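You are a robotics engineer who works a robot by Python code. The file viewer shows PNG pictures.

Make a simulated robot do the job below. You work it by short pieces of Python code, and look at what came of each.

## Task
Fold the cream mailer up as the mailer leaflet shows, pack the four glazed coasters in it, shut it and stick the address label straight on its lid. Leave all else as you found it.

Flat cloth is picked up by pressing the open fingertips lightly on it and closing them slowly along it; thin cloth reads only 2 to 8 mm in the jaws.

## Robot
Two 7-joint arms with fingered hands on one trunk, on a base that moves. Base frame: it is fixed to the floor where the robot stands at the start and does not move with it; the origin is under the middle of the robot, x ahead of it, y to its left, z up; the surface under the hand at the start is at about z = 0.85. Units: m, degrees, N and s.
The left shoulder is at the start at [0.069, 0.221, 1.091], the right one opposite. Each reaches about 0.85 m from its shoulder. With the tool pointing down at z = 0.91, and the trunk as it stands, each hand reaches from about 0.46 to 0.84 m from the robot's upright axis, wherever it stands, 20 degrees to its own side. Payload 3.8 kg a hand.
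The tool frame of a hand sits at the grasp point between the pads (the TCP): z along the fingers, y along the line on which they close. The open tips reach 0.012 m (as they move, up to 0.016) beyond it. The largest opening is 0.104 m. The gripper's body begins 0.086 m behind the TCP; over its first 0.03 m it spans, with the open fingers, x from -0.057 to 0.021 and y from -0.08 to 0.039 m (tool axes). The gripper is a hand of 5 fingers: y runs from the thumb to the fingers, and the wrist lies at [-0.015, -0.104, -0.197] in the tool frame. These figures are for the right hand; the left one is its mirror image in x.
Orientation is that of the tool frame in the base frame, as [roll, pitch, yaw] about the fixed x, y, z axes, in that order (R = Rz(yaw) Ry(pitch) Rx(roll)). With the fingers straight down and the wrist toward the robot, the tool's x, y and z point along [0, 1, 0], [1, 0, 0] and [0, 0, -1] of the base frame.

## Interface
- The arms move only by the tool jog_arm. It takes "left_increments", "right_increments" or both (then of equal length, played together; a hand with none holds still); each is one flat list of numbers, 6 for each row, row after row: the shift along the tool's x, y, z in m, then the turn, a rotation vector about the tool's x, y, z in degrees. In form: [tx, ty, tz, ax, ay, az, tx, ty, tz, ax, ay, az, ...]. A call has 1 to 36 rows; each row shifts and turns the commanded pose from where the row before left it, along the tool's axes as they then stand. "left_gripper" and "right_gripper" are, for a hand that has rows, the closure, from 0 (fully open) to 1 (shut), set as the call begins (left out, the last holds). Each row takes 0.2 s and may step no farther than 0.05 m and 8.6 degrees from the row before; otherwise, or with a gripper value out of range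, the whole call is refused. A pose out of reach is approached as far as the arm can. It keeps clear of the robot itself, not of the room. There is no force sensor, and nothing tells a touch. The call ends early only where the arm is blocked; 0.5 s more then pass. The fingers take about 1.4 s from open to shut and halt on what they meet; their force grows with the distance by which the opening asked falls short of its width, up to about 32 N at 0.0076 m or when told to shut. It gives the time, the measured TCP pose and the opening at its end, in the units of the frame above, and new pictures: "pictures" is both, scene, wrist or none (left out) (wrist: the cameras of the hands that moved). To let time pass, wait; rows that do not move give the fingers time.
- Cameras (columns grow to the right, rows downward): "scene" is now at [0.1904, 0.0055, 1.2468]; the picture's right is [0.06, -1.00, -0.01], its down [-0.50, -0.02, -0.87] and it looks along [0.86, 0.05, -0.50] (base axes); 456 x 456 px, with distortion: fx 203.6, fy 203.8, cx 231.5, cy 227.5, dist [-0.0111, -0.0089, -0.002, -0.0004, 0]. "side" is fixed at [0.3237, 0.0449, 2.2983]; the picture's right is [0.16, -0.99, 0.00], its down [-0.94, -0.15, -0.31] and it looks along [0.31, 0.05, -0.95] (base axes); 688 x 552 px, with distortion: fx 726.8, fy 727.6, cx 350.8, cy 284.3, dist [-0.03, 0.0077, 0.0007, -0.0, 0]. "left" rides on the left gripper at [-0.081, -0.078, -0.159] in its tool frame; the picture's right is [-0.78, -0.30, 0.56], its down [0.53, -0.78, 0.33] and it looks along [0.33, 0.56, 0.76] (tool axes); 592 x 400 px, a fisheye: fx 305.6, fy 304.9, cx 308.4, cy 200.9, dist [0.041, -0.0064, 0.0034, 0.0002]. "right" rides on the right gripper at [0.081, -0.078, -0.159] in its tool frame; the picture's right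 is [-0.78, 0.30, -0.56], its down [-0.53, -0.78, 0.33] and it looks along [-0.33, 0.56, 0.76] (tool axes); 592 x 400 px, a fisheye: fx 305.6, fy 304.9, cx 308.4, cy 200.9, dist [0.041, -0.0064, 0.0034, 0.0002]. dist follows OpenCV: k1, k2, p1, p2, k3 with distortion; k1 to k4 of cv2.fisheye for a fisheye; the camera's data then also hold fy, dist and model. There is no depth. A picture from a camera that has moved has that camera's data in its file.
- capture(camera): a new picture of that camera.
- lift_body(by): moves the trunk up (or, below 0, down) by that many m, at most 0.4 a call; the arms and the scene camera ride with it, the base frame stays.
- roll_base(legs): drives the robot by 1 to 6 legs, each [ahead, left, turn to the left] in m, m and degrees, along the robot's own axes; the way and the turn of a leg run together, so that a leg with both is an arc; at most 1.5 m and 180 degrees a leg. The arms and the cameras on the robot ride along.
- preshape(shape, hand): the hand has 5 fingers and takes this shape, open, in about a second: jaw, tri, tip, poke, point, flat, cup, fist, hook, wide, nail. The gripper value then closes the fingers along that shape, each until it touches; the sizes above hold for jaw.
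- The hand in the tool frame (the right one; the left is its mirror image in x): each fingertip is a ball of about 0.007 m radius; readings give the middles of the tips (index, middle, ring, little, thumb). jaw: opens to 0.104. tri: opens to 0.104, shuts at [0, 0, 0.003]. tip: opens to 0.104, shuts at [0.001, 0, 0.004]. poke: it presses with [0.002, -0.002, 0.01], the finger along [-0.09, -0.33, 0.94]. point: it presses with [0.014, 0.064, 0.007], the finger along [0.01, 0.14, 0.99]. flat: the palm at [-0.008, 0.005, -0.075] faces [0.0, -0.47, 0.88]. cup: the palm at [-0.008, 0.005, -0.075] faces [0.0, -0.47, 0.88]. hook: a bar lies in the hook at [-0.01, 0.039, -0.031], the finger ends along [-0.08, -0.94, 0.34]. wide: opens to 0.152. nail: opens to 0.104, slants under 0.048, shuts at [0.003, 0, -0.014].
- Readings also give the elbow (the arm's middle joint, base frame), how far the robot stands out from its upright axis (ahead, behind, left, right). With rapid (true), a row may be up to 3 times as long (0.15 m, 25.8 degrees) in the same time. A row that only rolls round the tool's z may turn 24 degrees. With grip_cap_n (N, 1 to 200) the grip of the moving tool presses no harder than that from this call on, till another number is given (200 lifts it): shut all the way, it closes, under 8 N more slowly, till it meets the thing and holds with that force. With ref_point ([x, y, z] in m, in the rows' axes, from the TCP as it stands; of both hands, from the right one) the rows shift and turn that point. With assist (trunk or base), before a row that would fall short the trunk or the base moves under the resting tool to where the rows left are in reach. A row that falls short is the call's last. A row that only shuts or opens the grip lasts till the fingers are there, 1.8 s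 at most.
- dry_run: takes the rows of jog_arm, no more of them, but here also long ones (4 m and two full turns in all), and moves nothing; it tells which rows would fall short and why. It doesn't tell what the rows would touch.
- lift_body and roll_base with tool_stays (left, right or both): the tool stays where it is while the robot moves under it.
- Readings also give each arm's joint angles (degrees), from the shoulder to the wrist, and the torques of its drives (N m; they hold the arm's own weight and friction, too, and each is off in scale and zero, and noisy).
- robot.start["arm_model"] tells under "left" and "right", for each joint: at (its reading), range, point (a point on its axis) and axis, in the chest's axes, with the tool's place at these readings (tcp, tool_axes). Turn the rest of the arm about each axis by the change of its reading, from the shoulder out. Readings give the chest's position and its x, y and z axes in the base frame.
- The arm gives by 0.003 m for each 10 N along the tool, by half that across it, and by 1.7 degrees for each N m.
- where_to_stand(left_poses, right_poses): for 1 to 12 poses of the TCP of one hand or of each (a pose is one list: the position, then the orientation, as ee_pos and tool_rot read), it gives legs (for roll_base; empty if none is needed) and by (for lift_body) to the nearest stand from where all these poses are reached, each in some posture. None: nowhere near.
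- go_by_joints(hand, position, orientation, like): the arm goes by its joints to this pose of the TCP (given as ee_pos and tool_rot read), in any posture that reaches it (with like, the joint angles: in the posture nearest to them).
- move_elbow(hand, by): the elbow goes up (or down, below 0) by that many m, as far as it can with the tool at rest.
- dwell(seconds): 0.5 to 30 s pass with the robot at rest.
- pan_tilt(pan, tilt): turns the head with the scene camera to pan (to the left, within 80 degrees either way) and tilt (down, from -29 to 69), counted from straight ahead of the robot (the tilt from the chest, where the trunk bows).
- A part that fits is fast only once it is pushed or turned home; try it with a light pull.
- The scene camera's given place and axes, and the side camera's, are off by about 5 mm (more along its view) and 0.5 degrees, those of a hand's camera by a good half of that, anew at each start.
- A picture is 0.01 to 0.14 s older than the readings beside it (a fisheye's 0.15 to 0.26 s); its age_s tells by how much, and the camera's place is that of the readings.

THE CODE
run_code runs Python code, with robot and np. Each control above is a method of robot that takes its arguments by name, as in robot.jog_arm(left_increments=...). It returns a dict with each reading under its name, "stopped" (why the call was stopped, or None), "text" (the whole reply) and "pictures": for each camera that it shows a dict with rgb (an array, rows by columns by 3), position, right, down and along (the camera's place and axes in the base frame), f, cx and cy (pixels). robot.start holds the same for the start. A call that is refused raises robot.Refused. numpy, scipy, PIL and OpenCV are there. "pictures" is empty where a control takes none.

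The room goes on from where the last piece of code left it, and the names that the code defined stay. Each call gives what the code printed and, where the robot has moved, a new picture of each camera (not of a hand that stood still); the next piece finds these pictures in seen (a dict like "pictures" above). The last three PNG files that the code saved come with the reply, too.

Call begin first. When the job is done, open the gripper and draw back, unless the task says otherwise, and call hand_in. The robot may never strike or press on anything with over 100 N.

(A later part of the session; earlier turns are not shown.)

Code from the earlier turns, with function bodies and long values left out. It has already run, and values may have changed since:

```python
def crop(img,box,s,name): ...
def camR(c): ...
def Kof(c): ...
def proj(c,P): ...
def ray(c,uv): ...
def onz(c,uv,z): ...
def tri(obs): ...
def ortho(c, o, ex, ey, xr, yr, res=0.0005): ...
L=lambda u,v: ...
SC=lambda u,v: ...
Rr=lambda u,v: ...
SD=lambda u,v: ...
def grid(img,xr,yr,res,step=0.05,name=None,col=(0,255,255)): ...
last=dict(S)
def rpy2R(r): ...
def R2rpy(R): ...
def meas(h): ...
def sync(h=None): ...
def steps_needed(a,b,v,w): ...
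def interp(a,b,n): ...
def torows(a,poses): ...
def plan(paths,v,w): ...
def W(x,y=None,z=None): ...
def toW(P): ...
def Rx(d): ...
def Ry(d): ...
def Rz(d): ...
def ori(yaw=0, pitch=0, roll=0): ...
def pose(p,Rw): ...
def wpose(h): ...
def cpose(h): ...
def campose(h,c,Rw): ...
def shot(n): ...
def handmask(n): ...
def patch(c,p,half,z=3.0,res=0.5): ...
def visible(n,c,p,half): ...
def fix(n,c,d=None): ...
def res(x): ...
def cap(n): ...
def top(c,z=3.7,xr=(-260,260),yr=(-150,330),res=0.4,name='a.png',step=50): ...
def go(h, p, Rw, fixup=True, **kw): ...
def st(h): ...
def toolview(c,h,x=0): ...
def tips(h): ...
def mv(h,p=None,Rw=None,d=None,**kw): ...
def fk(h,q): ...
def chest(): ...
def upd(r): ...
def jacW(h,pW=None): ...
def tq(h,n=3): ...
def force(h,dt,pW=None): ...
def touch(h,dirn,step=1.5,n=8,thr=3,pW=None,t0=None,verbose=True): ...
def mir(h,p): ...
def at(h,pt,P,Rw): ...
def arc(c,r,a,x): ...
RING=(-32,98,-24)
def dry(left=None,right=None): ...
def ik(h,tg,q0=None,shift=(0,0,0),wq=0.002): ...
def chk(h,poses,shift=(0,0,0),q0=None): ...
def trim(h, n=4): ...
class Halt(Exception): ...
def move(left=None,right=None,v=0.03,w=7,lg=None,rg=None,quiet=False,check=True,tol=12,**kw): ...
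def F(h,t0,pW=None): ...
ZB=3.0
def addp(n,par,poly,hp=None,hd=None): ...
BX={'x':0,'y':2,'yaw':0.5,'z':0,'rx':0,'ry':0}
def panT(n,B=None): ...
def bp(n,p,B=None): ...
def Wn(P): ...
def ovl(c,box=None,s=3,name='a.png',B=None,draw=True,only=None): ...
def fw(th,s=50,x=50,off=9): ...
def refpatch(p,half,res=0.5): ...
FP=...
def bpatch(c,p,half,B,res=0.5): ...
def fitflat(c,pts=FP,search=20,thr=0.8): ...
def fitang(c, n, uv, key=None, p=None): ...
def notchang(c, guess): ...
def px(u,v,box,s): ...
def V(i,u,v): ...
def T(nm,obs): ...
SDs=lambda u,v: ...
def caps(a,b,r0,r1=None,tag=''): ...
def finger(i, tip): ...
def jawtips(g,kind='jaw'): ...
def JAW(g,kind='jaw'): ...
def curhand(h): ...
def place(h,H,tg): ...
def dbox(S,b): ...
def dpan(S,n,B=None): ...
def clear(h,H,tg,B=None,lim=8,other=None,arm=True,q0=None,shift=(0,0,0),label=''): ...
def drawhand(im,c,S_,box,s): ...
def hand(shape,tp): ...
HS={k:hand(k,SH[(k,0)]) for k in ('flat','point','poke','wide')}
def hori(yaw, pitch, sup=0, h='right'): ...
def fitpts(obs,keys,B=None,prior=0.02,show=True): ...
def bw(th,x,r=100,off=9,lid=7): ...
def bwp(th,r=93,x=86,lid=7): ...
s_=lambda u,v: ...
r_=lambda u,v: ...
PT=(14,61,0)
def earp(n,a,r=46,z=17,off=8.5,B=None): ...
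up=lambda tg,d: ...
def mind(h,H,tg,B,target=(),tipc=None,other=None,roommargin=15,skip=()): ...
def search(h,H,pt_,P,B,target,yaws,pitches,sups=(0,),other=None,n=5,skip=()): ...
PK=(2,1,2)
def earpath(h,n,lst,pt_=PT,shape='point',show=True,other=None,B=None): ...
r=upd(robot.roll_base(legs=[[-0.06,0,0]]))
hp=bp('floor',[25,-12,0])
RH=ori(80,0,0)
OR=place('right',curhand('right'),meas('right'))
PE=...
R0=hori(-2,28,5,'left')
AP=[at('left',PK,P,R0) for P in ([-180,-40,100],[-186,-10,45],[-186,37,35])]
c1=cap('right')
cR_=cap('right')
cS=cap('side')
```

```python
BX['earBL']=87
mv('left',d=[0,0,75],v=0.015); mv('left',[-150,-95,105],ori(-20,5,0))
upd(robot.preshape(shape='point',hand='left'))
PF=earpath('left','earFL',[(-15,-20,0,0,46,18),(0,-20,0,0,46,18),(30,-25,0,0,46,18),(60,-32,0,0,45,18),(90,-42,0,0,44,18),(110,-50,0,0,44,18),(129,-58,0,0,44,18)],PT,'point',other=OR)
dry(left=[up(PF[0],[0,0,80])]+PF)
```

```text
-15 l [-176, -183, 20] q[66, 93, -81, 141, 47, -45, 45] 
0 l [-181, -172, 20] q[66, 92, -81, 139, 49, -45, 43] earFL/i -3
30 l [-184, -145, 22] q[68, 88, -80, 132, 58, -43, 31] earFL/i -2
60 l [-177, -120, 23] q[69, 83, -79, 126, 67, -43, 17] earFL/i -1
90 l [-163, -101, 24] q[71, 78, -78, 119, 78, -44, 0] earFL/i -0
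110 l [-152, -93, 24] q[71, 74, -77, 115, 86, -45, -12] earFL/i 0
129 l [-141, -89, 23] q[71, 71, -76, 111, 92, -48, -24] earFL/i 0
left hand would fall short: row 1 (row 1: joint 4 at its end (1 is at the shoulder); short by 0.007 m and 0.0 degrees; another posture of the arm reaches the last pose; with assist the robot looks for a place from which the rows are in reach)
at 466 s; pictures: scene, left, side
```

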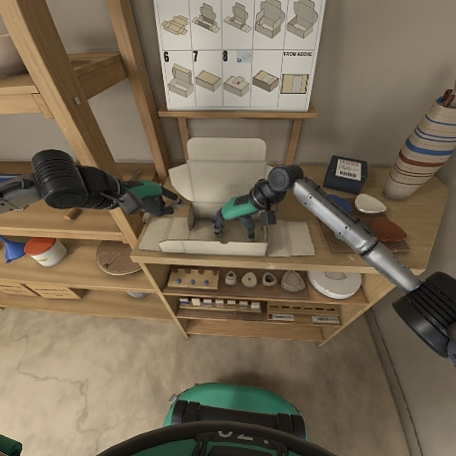

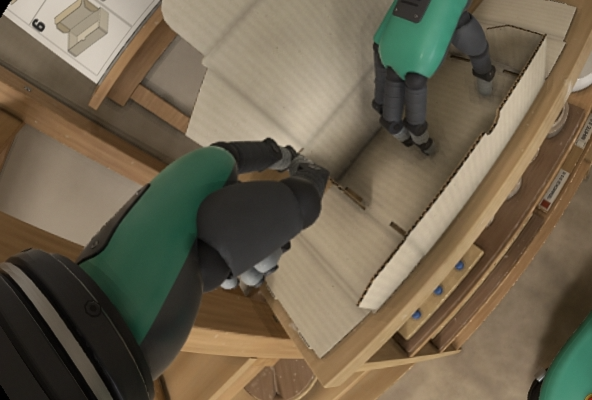

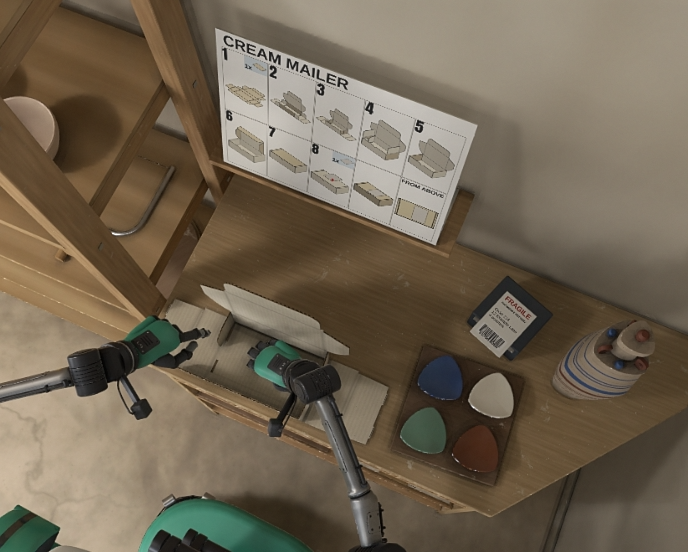

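```python
PF=earpath('left','earFL',[(-12,-35,0,0,46,18),(0,-35,0,0,46,18),(30,-36,0,0,46,18),(60,-38,0,0,45,18),(90,-44,0,0,44,18),(110,-50,0,0,44,18),(128,-58,0,0,44,18)],PT,'point',other=OR)
move(left=[up(PF[0],[0,25,72]),up(PF[0],[0,-2,68]),up(PF[0],[0,-2,10])],v=0.02)
move(left=PF,v=0.008,w=4)
move(left=PF[-2:2:-1],v=0.008,w=4,quiet=True); mv('left',d=[-8,-8,5],v=0.008); robot.dwell(seconds=0.5)
cR_=cap('right'); cS=cap('side'); fitflat(cS,pts=[FP[i] for i in (0,1,2,3,8,9,10,11,12,13)])
BX['earFL']=87
ovl(cR_,(230,0,500,250),3.5,'a.png'); ovl(cS,(120,255,420,465),3.5,'b.png')
```

```text
-12 l [-190, -171, 20] q[67, 93, -80, 134, 69, -38, 12] earFL/i 6
0 l [-193, -161, 20] q[67, 92, -80, 132, 71, -38, 11] earFL/i -3
30 l [-193, -136, 22] q[68, 88, -79, 127, 74, -40, 7] earFL/i -2
60 l [-181, -115, 23] q[69, 83, -78, 122, 76, -42, 4] earFL/i -1
90 l [-164, -99, 24] q[70, 77, -77, 118, 81, -44, -4] earFL/i -0
110 l [-152, -93, 24] q[71, 74, -77, 115, 86, -46, -12] earFL/i 0
128 l [-142, -88, 23] q[71, 71, -76, 111, 93, -48, -24] earFL/i 0
left at [-190.2 -170.8   29.1] dev [-0.4  1.8 -0.8] [-0.1 -0.2  0.1] w 0.0963 q [65.6, 94.1, -77.3, 134.4, 71.3, -38.7, 11.6]
left at [-142.4  -87.6   24.9] dev [-0.6  0.8  1.5] [ 0.1 -0.3  0.4] w 0.0963 q [76.0, 71.4, -81.2, 111.5, 93.7, -46.9, -23.3]
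n 3 [ -0.08 -36.36   2.7 ] res 0.19
at 476 s; pictures: scene, left, side, a.png, b.png
```

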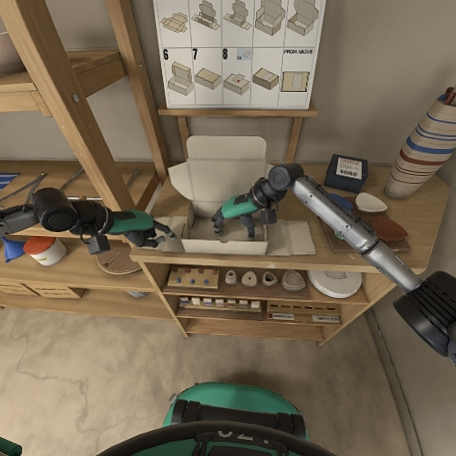

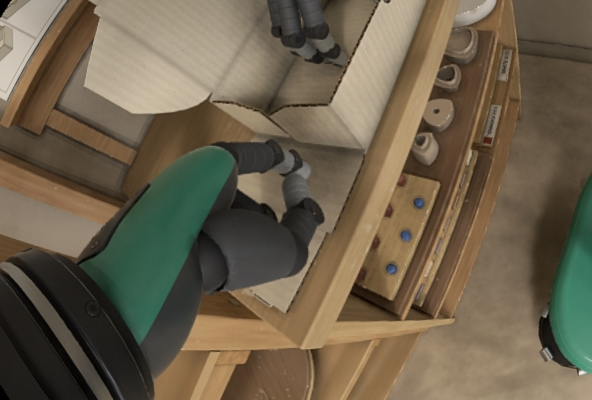

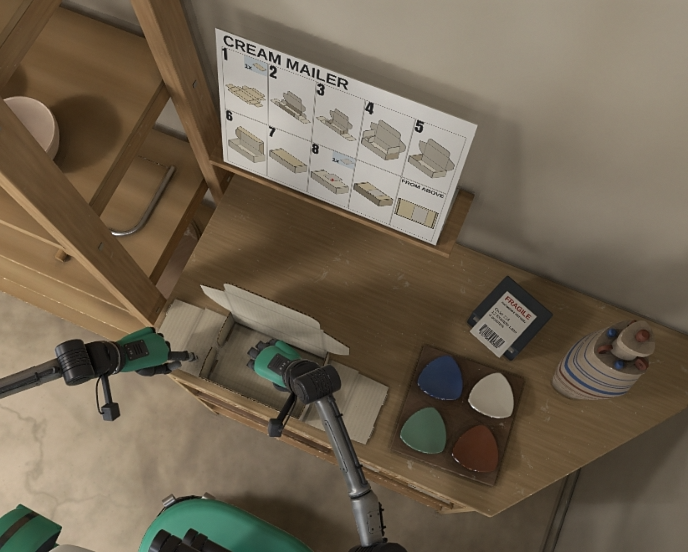

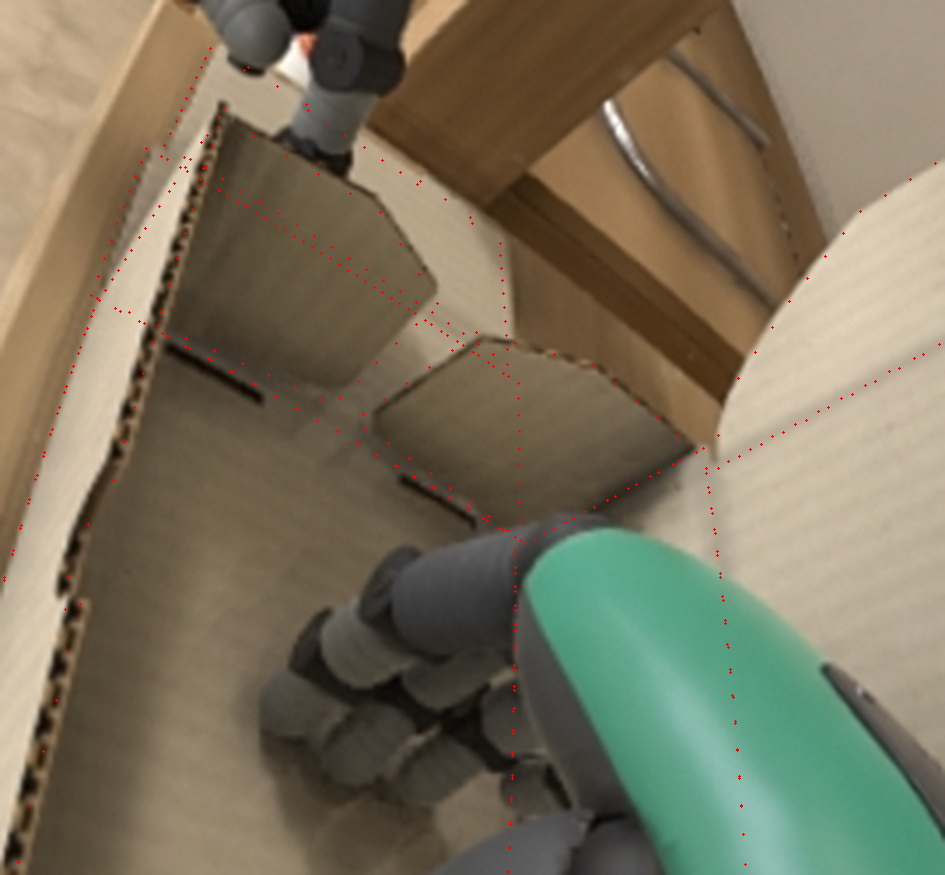

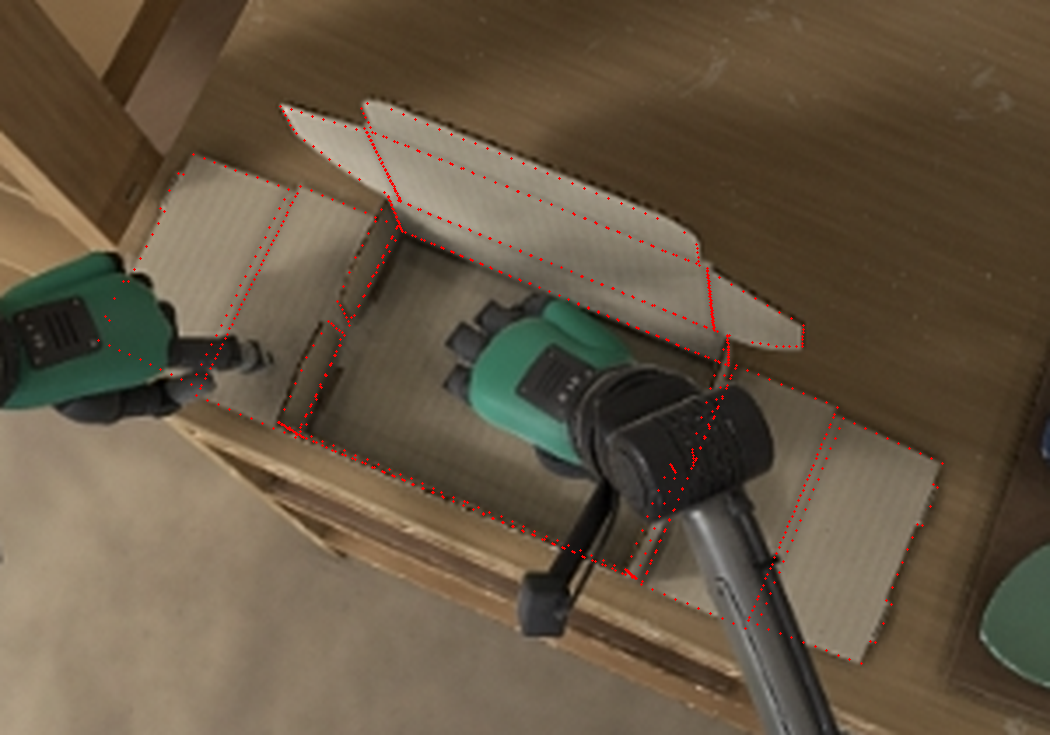

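```python
BX['earFL']=83
mv('left',d=[0,0,85],v=0.02)
mv('right',d=[0,0,13],v=0.005)
Rp=hori(90,0,10)
tg=pose([5,-62,20],Rp); clear('right',JAW(0.25),tg,lim=25)
move(right=tg,v=0.01,w=3,quiet=True)
mv('right',[5,-110,20],v=0.006)
cS=cap('side'); BX['y']=-58; fitflat(cS,pts=[FP[i] for i in (0,1,2,3,8,9,10,11,12,13)],thr=0.7)
ovl(cS,(120,255,420,485),3.5,'b.png')
```

```text
r [5, -62, 20] q[60, 12, -51, 76, 76, -80, -37] TABLE/m 5; floor/m 3; lid/wrist 24; tuck/wrist 24; wingR/wrist 24
n 5 [  2.24 -52.47  -0.05] res 0.26
at 482 s; pictures: scene, right, left, side, b.png
```

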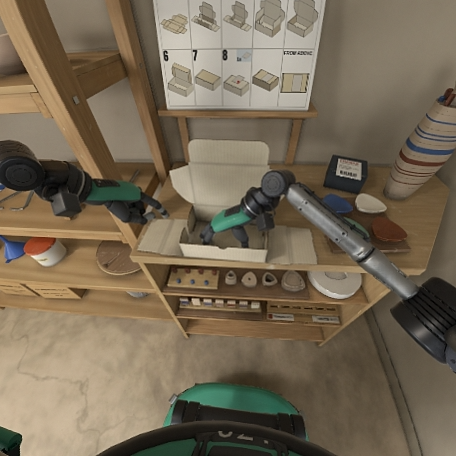

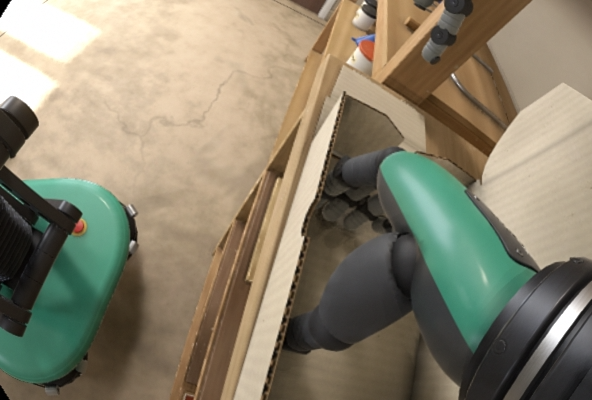

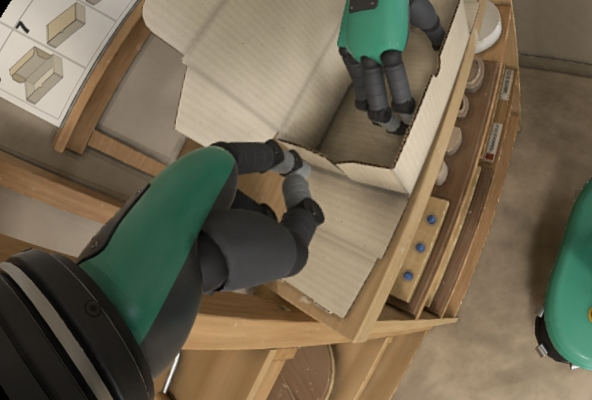

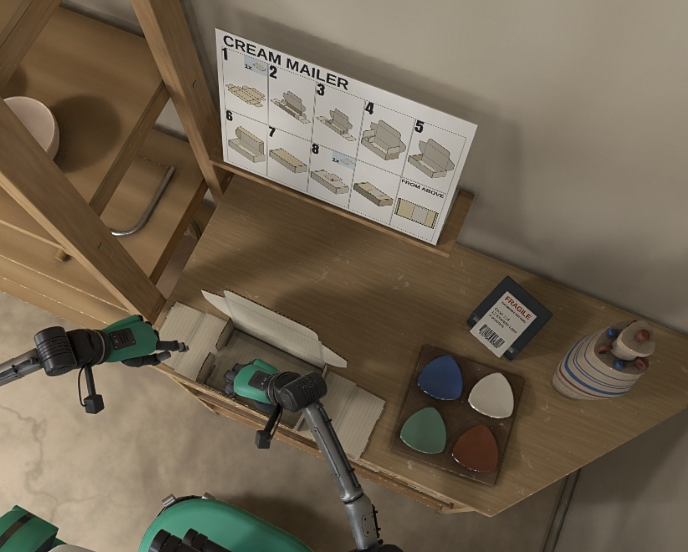

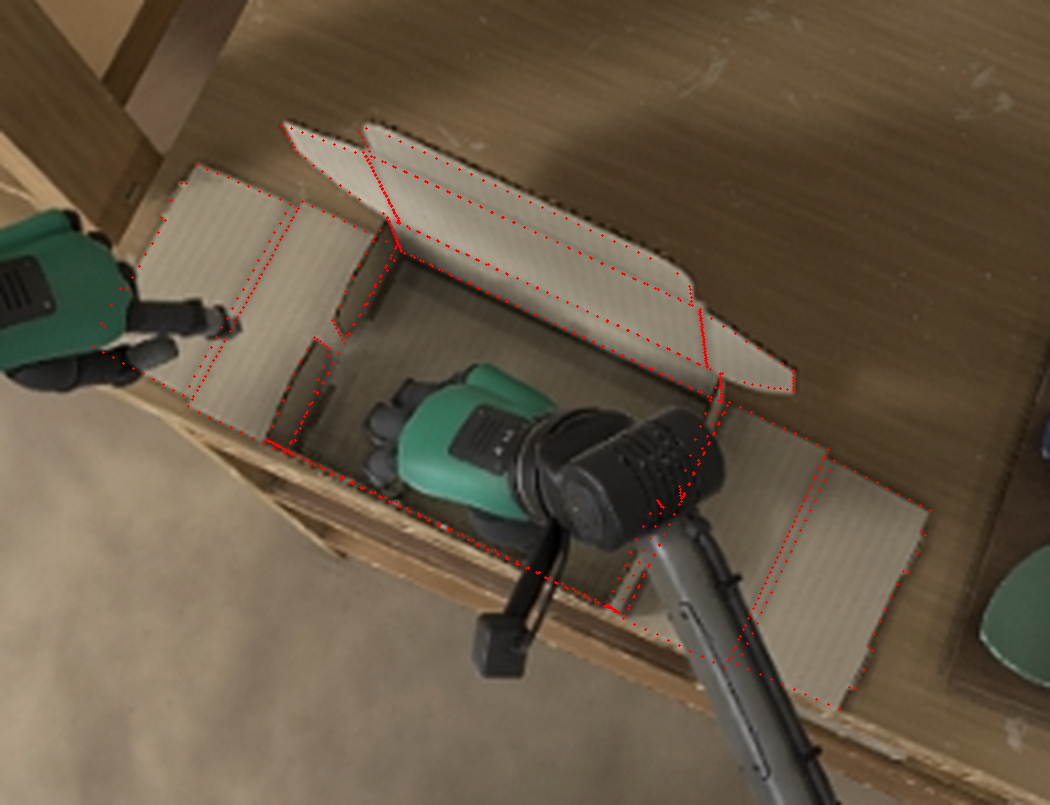

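```python
mv('right',d=[0,-25,0],v=0.006)
mv('right',d=[0,15,0],v=0.008); mv('right',d=[0,0,95],v=0.02)
mv('right',[230,-90,130],ori(60,10,0))
cS=cap('side'); BX['y']=-77; fitflat(cS,pts=[FP[i] for i in (0,1,2,3,8,9,10,11,12,13)],thr=0.7)
ovl(cS,(120,255,420,485),3.5,'b.png')
holdL=pose(bp('floor',[-22,-48,9]),ori(-12,0,0)); clear('left',JAW(0.2),holdL)
OL=place('left',JAW(0.2),holdL)
def sp(a,r,y,off=9,top=0,s=1,B=None):
    k='R' if s>0 else 'L'; B=dict(B or BX); B['side'+k]=a; B['br'+k]=top/2; B['in'+k]=top/2
    return bp(('in' if r>69 else 'side')+k,[s*(108.5+r),y,-off],B),B
q=None; MID=(-11,106,-19)
for a,top_,r,y,yw,pt in [(0,0,90,-50,40,24),(15,0,88,-48,42,24),(35,8,85,-40,50,24),(55,15,85,-25,62,22),(75,25,90,-10,75,18),(88,45,100,0,82,12),(90,80,108,0,85,5),(90,110,112,0,85,-5)]:
    P,B=sp(a,r,y,top=top_); tg=at('right',RING if a<45 else MID,P,hori(yw,pt,0))
    q=clear('right',HS['flat'],tg,B,q0=q,other=OL,label=(a,top_))
```

```text
n 3 [  2.91 -79.6   -2.16] res 0.24
 l [-21, -127, 12] q[66, 52, -79, 129, 33, -76, 68] TABLE/m -1; floor/m -3; front/t 6
(0, 0) r [226, -219, -68] q[-35, 35, 3, 133, 62, -31, -40] TABLE/r 7; sideR/m 3; brR/m 1; inR/l -4
(15, 0) r [226, -216, -45] q[-34, 37, 6, 135, 64, -35, -38] sideR/m -2; brR/m -4; inR/m -4
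(35, 8) r [224, -202, -15] q[-28, 43, 8, 134, 75, -41, -42] sideR/m -2; brR/m -5; inR/m -9
(55, 15) r [239, -163, 15] q[-9, 48, 4, 124, 89, -56, -49] inR/i -1
(75, 25) r [222, -130, 41] q[16, 46, -9, 114, 92, -72, -51] inR/m 1
(88, 45) r [194, -108, 60] q[32, 41, -20, 108, 87, -81, -48] inR/m 1
(90, 80) r [174, -102, 58] q[40, 37, -27, 106, 82, -86, -45] inR/m 0
(90, 110) r [169, -102, 54] q[46, 35, -34, 105, 74, -91, -39] inR/m 0
at 487 s; pictures: scene, right, side, b.png
```

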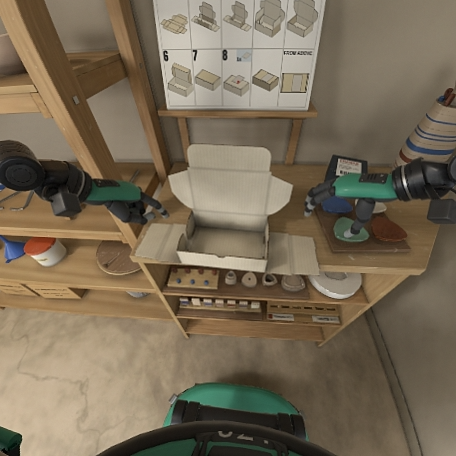

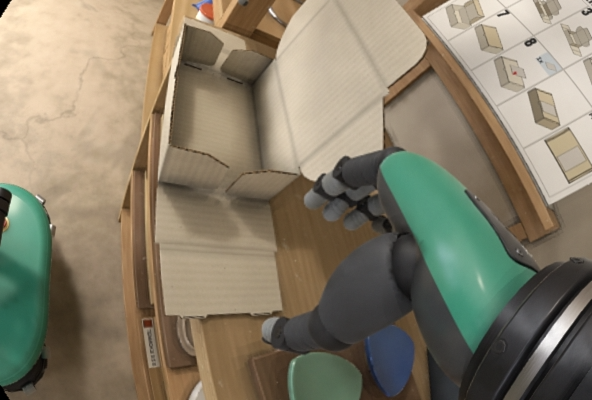

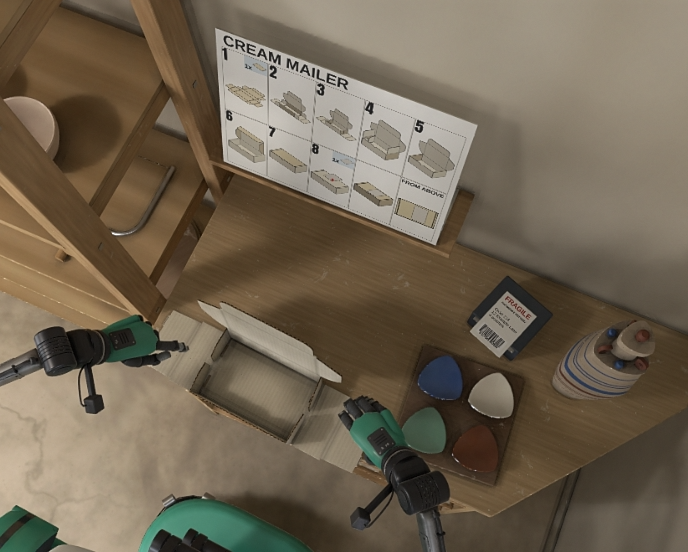

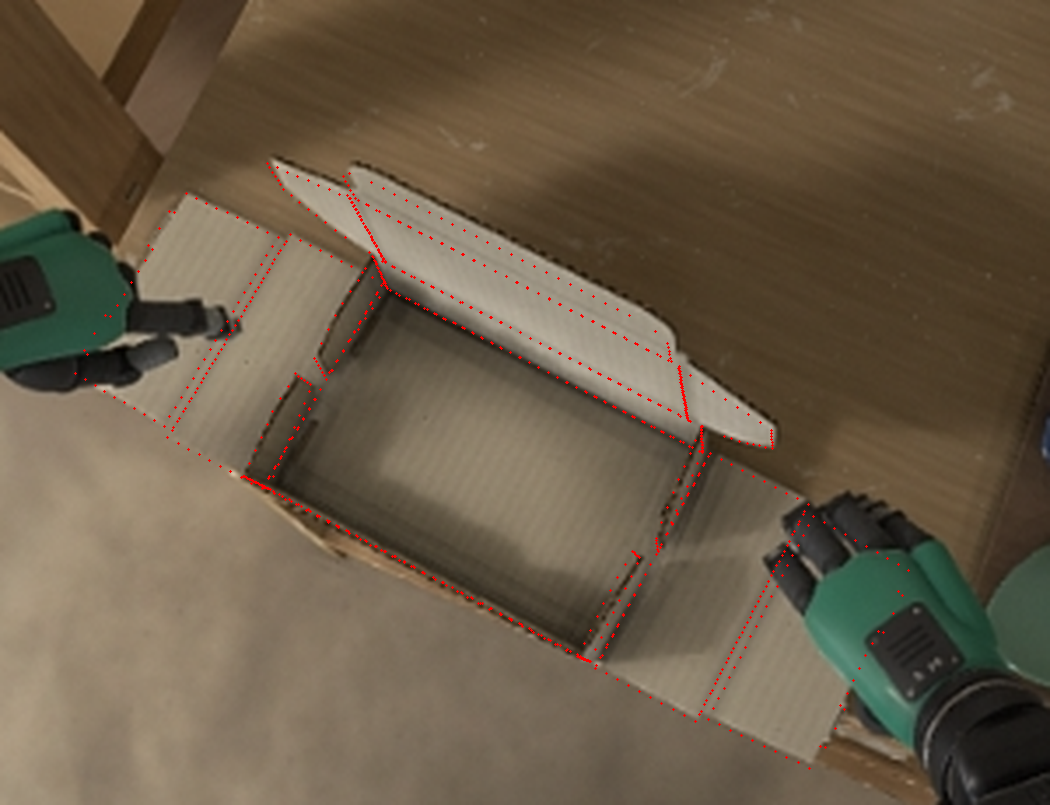

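```python
upd(robot.preshape(shape='jaw',hand='left'))
hp=bp('floor',[-24,-44,0]); RLh=ori(-14,0,0)
mv('left',[hp[0]-30,hp[1],115],RLh,lg=0.2); mv('left',[hp[0],hp[1],100]); mv('left',[hp[0],hp[1],32]); trim('left',2); mv('left',d=[0,0,-14])
t0l=touch('left',[0,0,-1],thr=12,n=12,pW=bp('floor',[-24,0,0]),verbose=False); print(F('left',t0l,bp('floor',[-24,0,0])),np.round(tips('left'),1))
upd(robot.preshape(shape='flat',hand='right'))
def bf(p): return bp('floor',np.array(p,float)-[0,0,ZB])   # box frame, z from the table
def by(yw): return yw+BX['yaw']
R40=hori(by(42),24,0)
move(right=[at('right',RING,bf([198,-70,110]),hori(by(50),20,0)),at('right',RING,bf([198,-90,40]),R40),at('right',RING,bf([198,-88,-15]),R40)])
trim('right',2)
move(right=at('right',RING,bf([198,-48,-15]),R40),v=0.01)
print(np.round(tips('right')))
cS=cap('side'); fitflat(cS,pts=[FP[i] for i in (0,1,2,3,8,9,10,11,12,13)],thr=0.7); ovl(cS,(120,255,460,515),3,'b.png')
```

```text
left trim [1.2 0.8 1.6] [-0.1 -0.1 -0. ]
[ 0.5 -0.7 12.8] [[  -3.9  -76.3   10.5]
 [ -21.2  -73.4   11. ]
 [ -38.2  -68.2   13.6]
 [ -51.8  -65.    28.6]
 [ -33.8 -170.1    8. ]]
Traceback (most recent call last):
  File "code81", line 10, in <module>
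    move(right=[at('right',RING,bf([198,-70,110]),hori(by(50),20,0)),at('right',RING,bf([198,-90,40]),R40),at('right',RING,bf([198,-88,-15]),R40)])
    ~~~~^^^^^^^^^^^^^^^^^^^^^^^^^^^^^^^^^^^^^^^^^^^^^^^^^^^^^^^^^^^^^^^^^^^^^^^^^^^^^^^^^^^^^^^^^^^^^^^^^^^^^^^^^^^^^^^^^^^^^^^^^^^^^^^^^^^^^^^^^^^
  File "code26", line 10, in move
    if 'fall short' in t or 'every row' not in t: raise Halt('DRY: '+t[:700])
                                                  ^^^^^^^^^^^^^^^^^^^^^^^^^^^
Halt: DRY: right hand would fall short: row 6, 7 (row 6: joint 4 at its end (1 is at the shoulder); short by 0.029 m and 3.0 degrees; another posture of the arm reaches the last pose; with assist the robot looks for a place from which the rows are in reach)
right fingertips at the last pose, as now bent (base frame): [[0.378, 0.143, 0.83], [0.397, 0.128, 0.831], [0.398, 0.105, 0.831], [0.384, 0.075, 0.834], [0.322, 0.156, 0.838]]
at 502 s; pictures: scene, right, left, side
```

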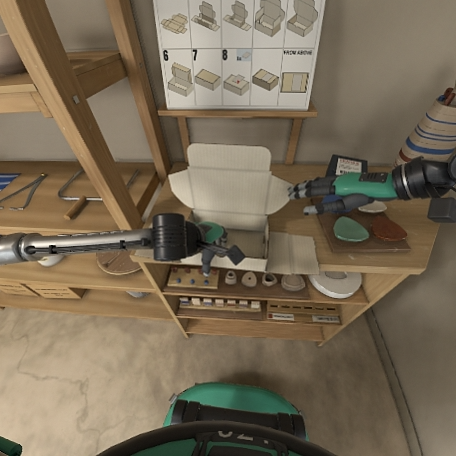

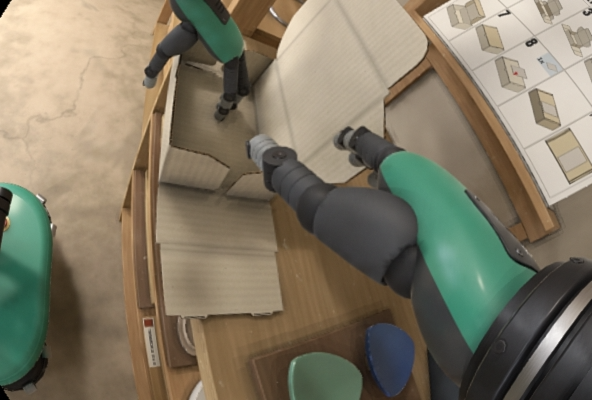

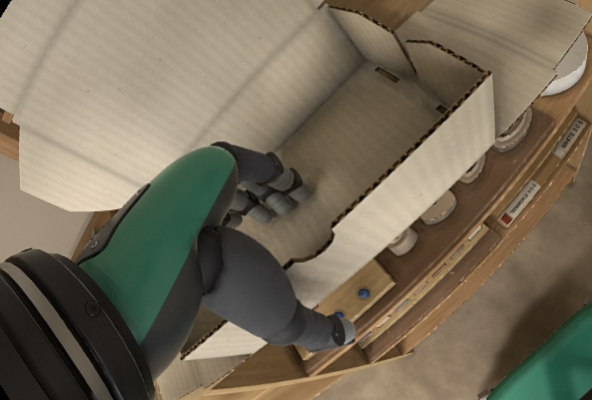

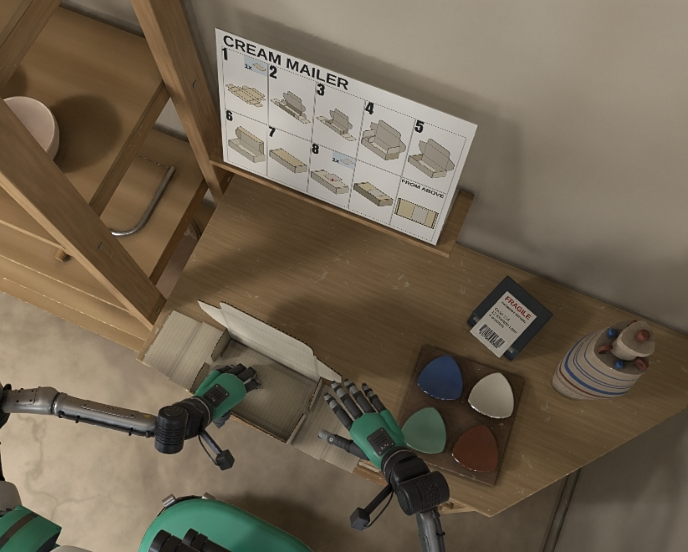

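```python
upd(robot.dwell(seconds=0.5)); print(np.round(np.array(last['right_fingertips'])*1000))
OL=place('left',curhand('left'),meas('left'))
R40=hori(by(50),24,0)
path=[at('right',RING,bf([198,-50,110]),hori(by(60),20,0)),at('right',RING,bf([198,-92,35]),hori(by(60),22,0)),at('right',RING,bf([198,-92,-15]),R40),at('right',RING,bf([198,-48,-15]),R40)]
q=None
for tg in path: q=clear('right',curhand('right'),tg,q0=q,other=OL)
dry(right=path)
```

```text
[[ 12.  95. -24.]
 [-12. 106. -19.]
 [-33.  97. -23.]
 [-55.  76. -37.]
 [ 42.  56. -48.]]
 r [253, -209, 54] q[47, 101, -67, 138, 130, -18, -63] 
 r [250, -250, -24] q[63, 98, -101, 135, 158, -10, -106] 
 r [235, -256, -77] q[57, 90, -108, 132, 91, 14, -42] 
 r [237, -212, -77] q[60, 85, -105, 127, 91, 10, -37] TABLE/r 5; inR/l 3
every row is in reach
at 502 s; pictures: scene, right, side
```

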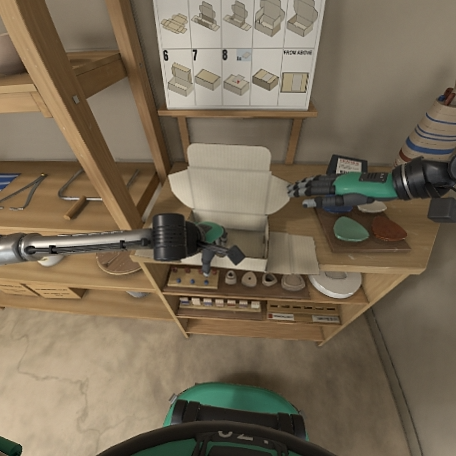

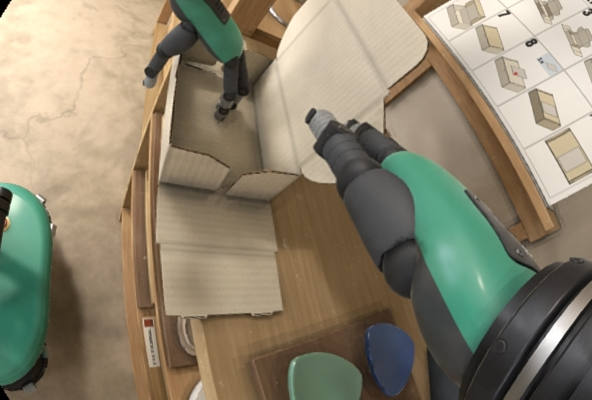

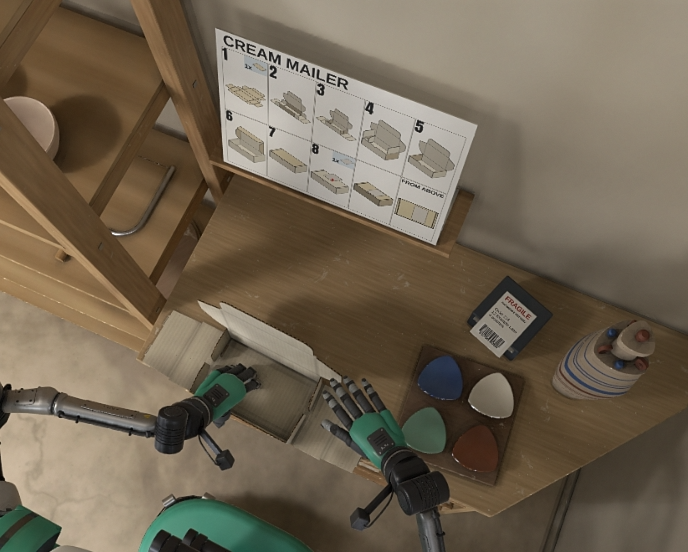

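```python
def shape(h,s):
    upd(robot.preshape(shape=s,hand=h)); upd(robot.dwell(seconds=0.8))
r=upd(robot.move_elbow(hand='right',by=-0.10)); st('right'); print(toW(r['right_elbow']))
move(right=path[:3],v=0.02); trim('right',2)
move(right=path[3],v=0.01)
print(np.round(tips('right')))
FS=[FP[i] for i in (0,1,2,3,8,9,10,11,12,13)]
cS=cap('side'); fitflat(cS,pts=FS,thr=0.7); ovl(cS,(120,255,460,515),3,'b.png')
```

```text
right at [231.  -91.  132.1] dev [ 1.  -1.   2.1] [-0.1  0.3 -0.2] w 0.0 q [31.0, 21.9, 1.5, 116.4, 63.6, -100.6, -29.8]
[ 394.3799 -377.4821   79.5   ]
right at [ 233.7 -256.4  -76.7] dev [-1.3 -0.1  0.1] [ 0.1  0.2 -0.3] w 0.0 q [-36.7, 13.2, 14.0, 131.9, 73.1, -55.1, -67.4]
right trim [-1.9  0.7 -0.5] [ 0.1  0.2 -0.3]
right at [ 238.5 -214.4  -75.3] dev [ 1.9 -2.1  1.5] [0.1 0.2 0.1] w 0.0 q [-27.1, 16.3, 11.9, 126.6, 71.4, -56.6, -62.5]
[[ 174. -172.  -14.]
 [ 180. -146.  -15.]
 [ 202. -138.  -14.]
 [ 235. -137.   -9.]
 [ 188. -223.   -9.]]
n 3 [  3.29 -77.73  -1.79] res 0.2
at 511 s; pictures: scene, right, side, b.png
```

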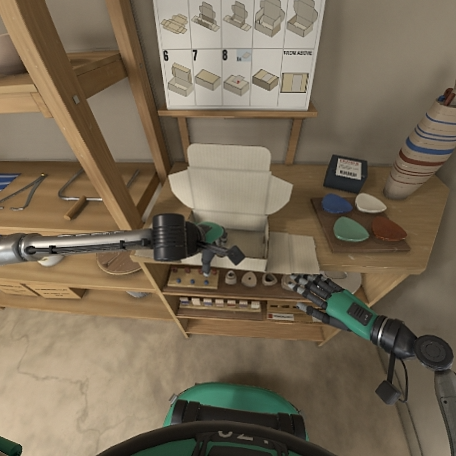

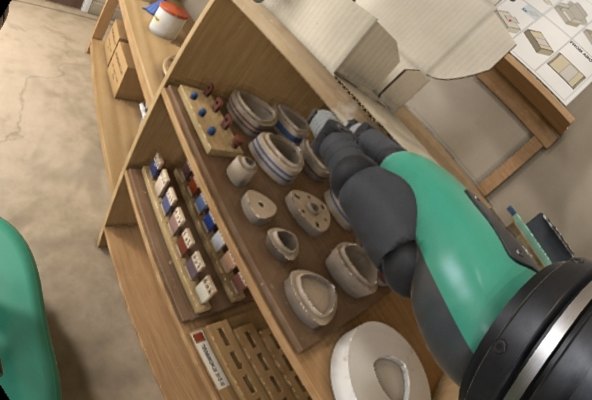

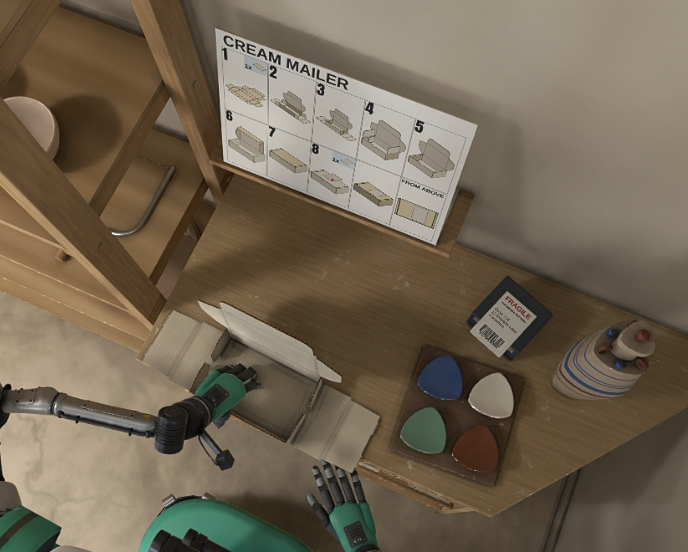

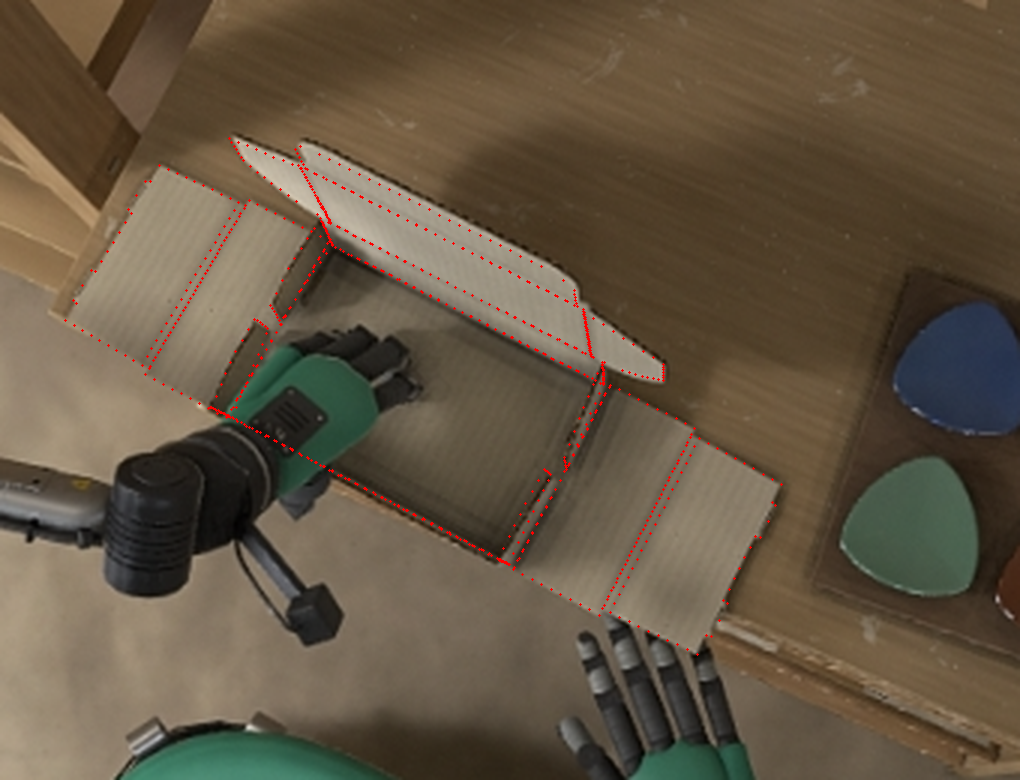

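```python
SP=[([178,-56,-15],50,24),([178,-56,10],50,24),([178,-55,30],58,24),([171,-54,50],72,22),([156,-35,69],78,20),([134,-14,84],82,16),([112,-10,90],84,12),([97,-10,86],85,8),([88,-10,79],85,5)]
SPp=[at('right',MID,bf(P),hori(by(yw),pt,0)) for P,yw,pt in SP]; q=None
for tg,a in zip(SPp,[(0,0),(14,0),(27,4),(41,8),(56,15),(70,28),(80,50),(78,85),(72,108)]):
    q=clear('right',HS['flat'],tg,dict(BX,sideR=a[0],brR=a[1]/2,inR=a[1]/2),q0=q,other=OL,label=a)
move(right=SPp[:6],v=0.008,w=4)
cS=cap('side'); cL=cap('left'); B=dict(BX,sideR=70,brR=14,inR=14)
ovl(cS,(120,255,460,515),3,'b.png',B); ovl(cL,(300,0,592,260),3.5,'a.png',B)
```

```text
(0, 0) r [239, -207, -75] q[-25, 17, 11, 125, 71, -57, -62] TABLE/l -0; inR/r 2
(14, 0) r [239, -207, -50] q[-25, 18, 13, 129, 70, -59, -57] TABLE/r 4; sideR/m 3; brR/m 2; inR/m 1
(27, 4) r [247, -197, -30] q[-19, 23, 14, 126, 78, -66, -59] sideR/m 5; brR/m 1; inR/m 0
(41, 8) r [255, -178, -7] q[-5, 31, 11, 118, 86, -78, -62] sideR/m 7; brR/m 3; inR/m -1
(56, 15) r [246, -150, 15] q[7, 33, 4, 113, 86, -84, -60] brR/m 4; inR/m -2
(70, 28) r [230, -123, 37] q[19, 33, -3, 108, 84, -89, -56] brR/m 7; inR/m -3
(80, 50) r [212, -116, 49] q[26, 32, -9, 108, 81, -91, -52] inR/m -1
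(78, 85) r [200, -114, 52] q[29, 31, -13, 108, 77, -93, -49] inR/m 0
(72, 108) r [193, -114, 51] q[31, 31, -16, 108, 75, -94, -47] inR/m 2
right at [ 230.4 -124.4   36.4] dev [ 0.2 -1.2 -0.1] [-0.2 -0.3  0.4] w 0.0 q [19.6, 35.5, -5.2, 108.5, 85.9, -86.5, -55.6]
at 516 s; pictures: scene, right, side, b.png, a.png
```

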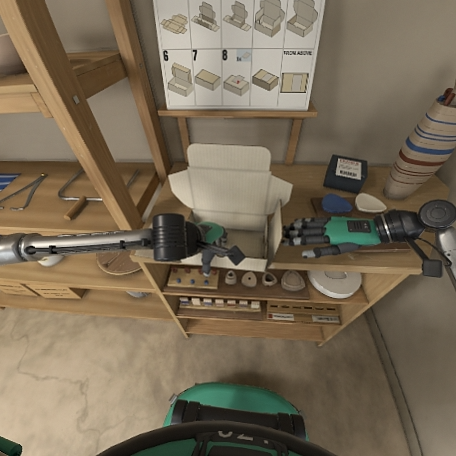

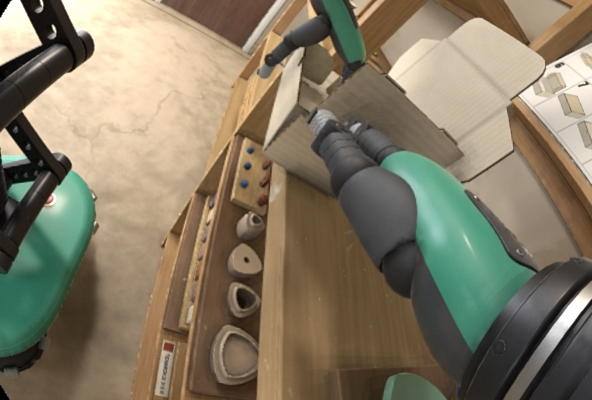

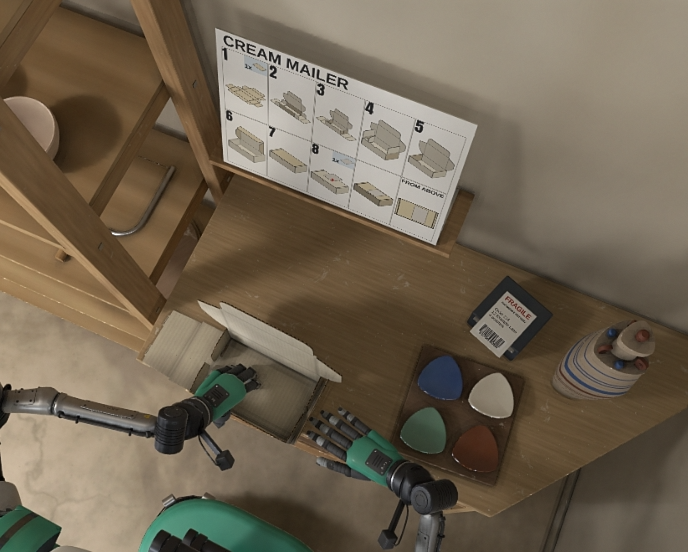

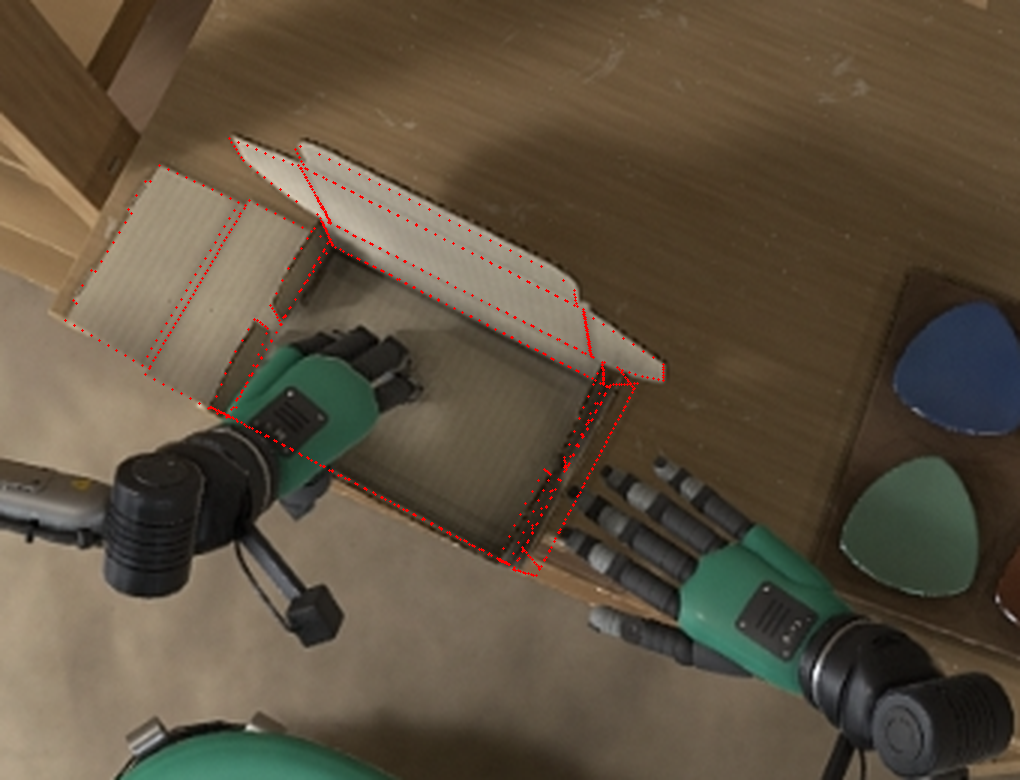

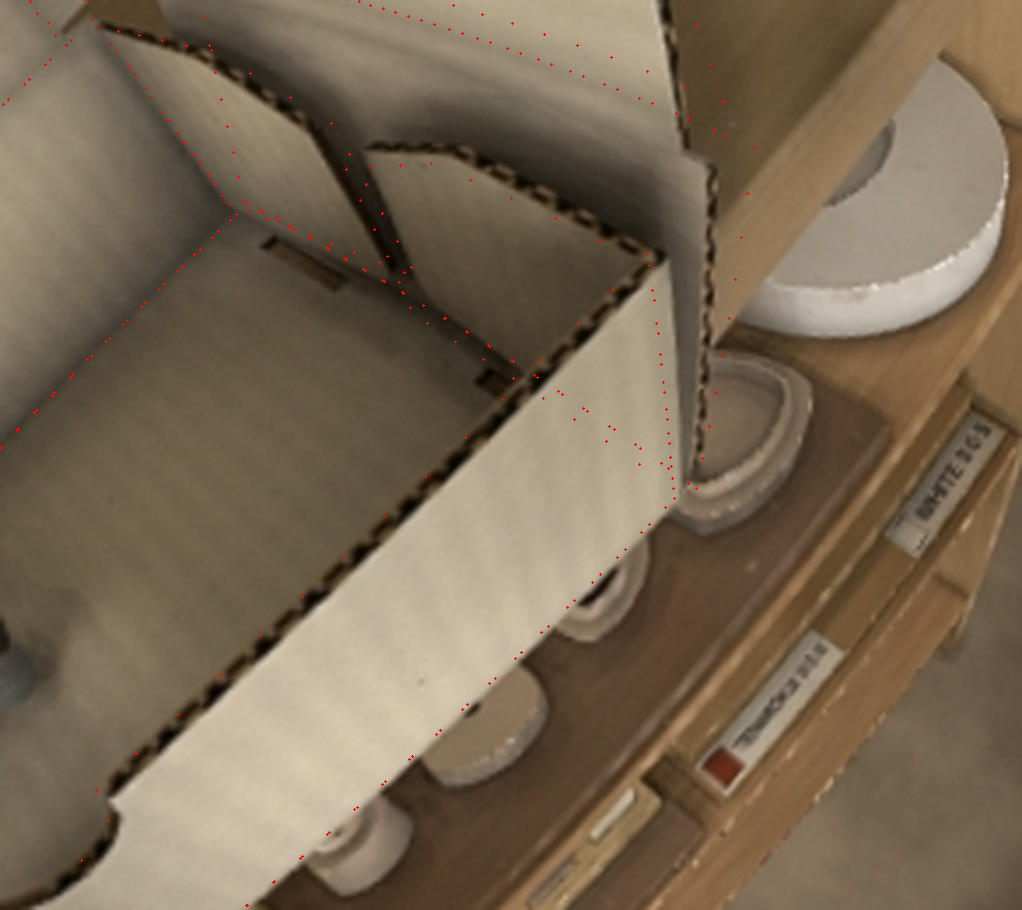

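```python
move(right=SPp[6:8],v=0.006,w=4); cL0=cap('left'); cR0=cap('right')
move(right=SPp[8],v=0.005,w=4)
cS=cap('side'); cL=cap('left'); cR_=cap('right'); cN=cap('scene')
B=dict(BX,sideR=78,brR=50,inR=50)
ovl(cL0,(300,0,592,260),3,'c.png',draw=False); ovl(cL,(300,0,592,260),3,'a.png',B); ovl(cR_,(200,0,520,260),3,'b.png',B)
```

```text
right at [ 201.3 -113.4   53.5] dev [1.1 0.4 1.1] [0.2 0.5 0.2] w 0.0 q [30.0, 33.9, -14.6, 108.0, 80.1, -90.3, -49.1]
right at [ 193.8 -113.7   51.3] dev [ 0.9 -0.   0.5] [ 0.3  1.  -0. ] w 0.0 q [31.7, 33.5, -17.2, 108.6, 77.5, -90.9, -46.8]
at 519 s; pictures: scene, right, side, c.png, a.png, b.png
```

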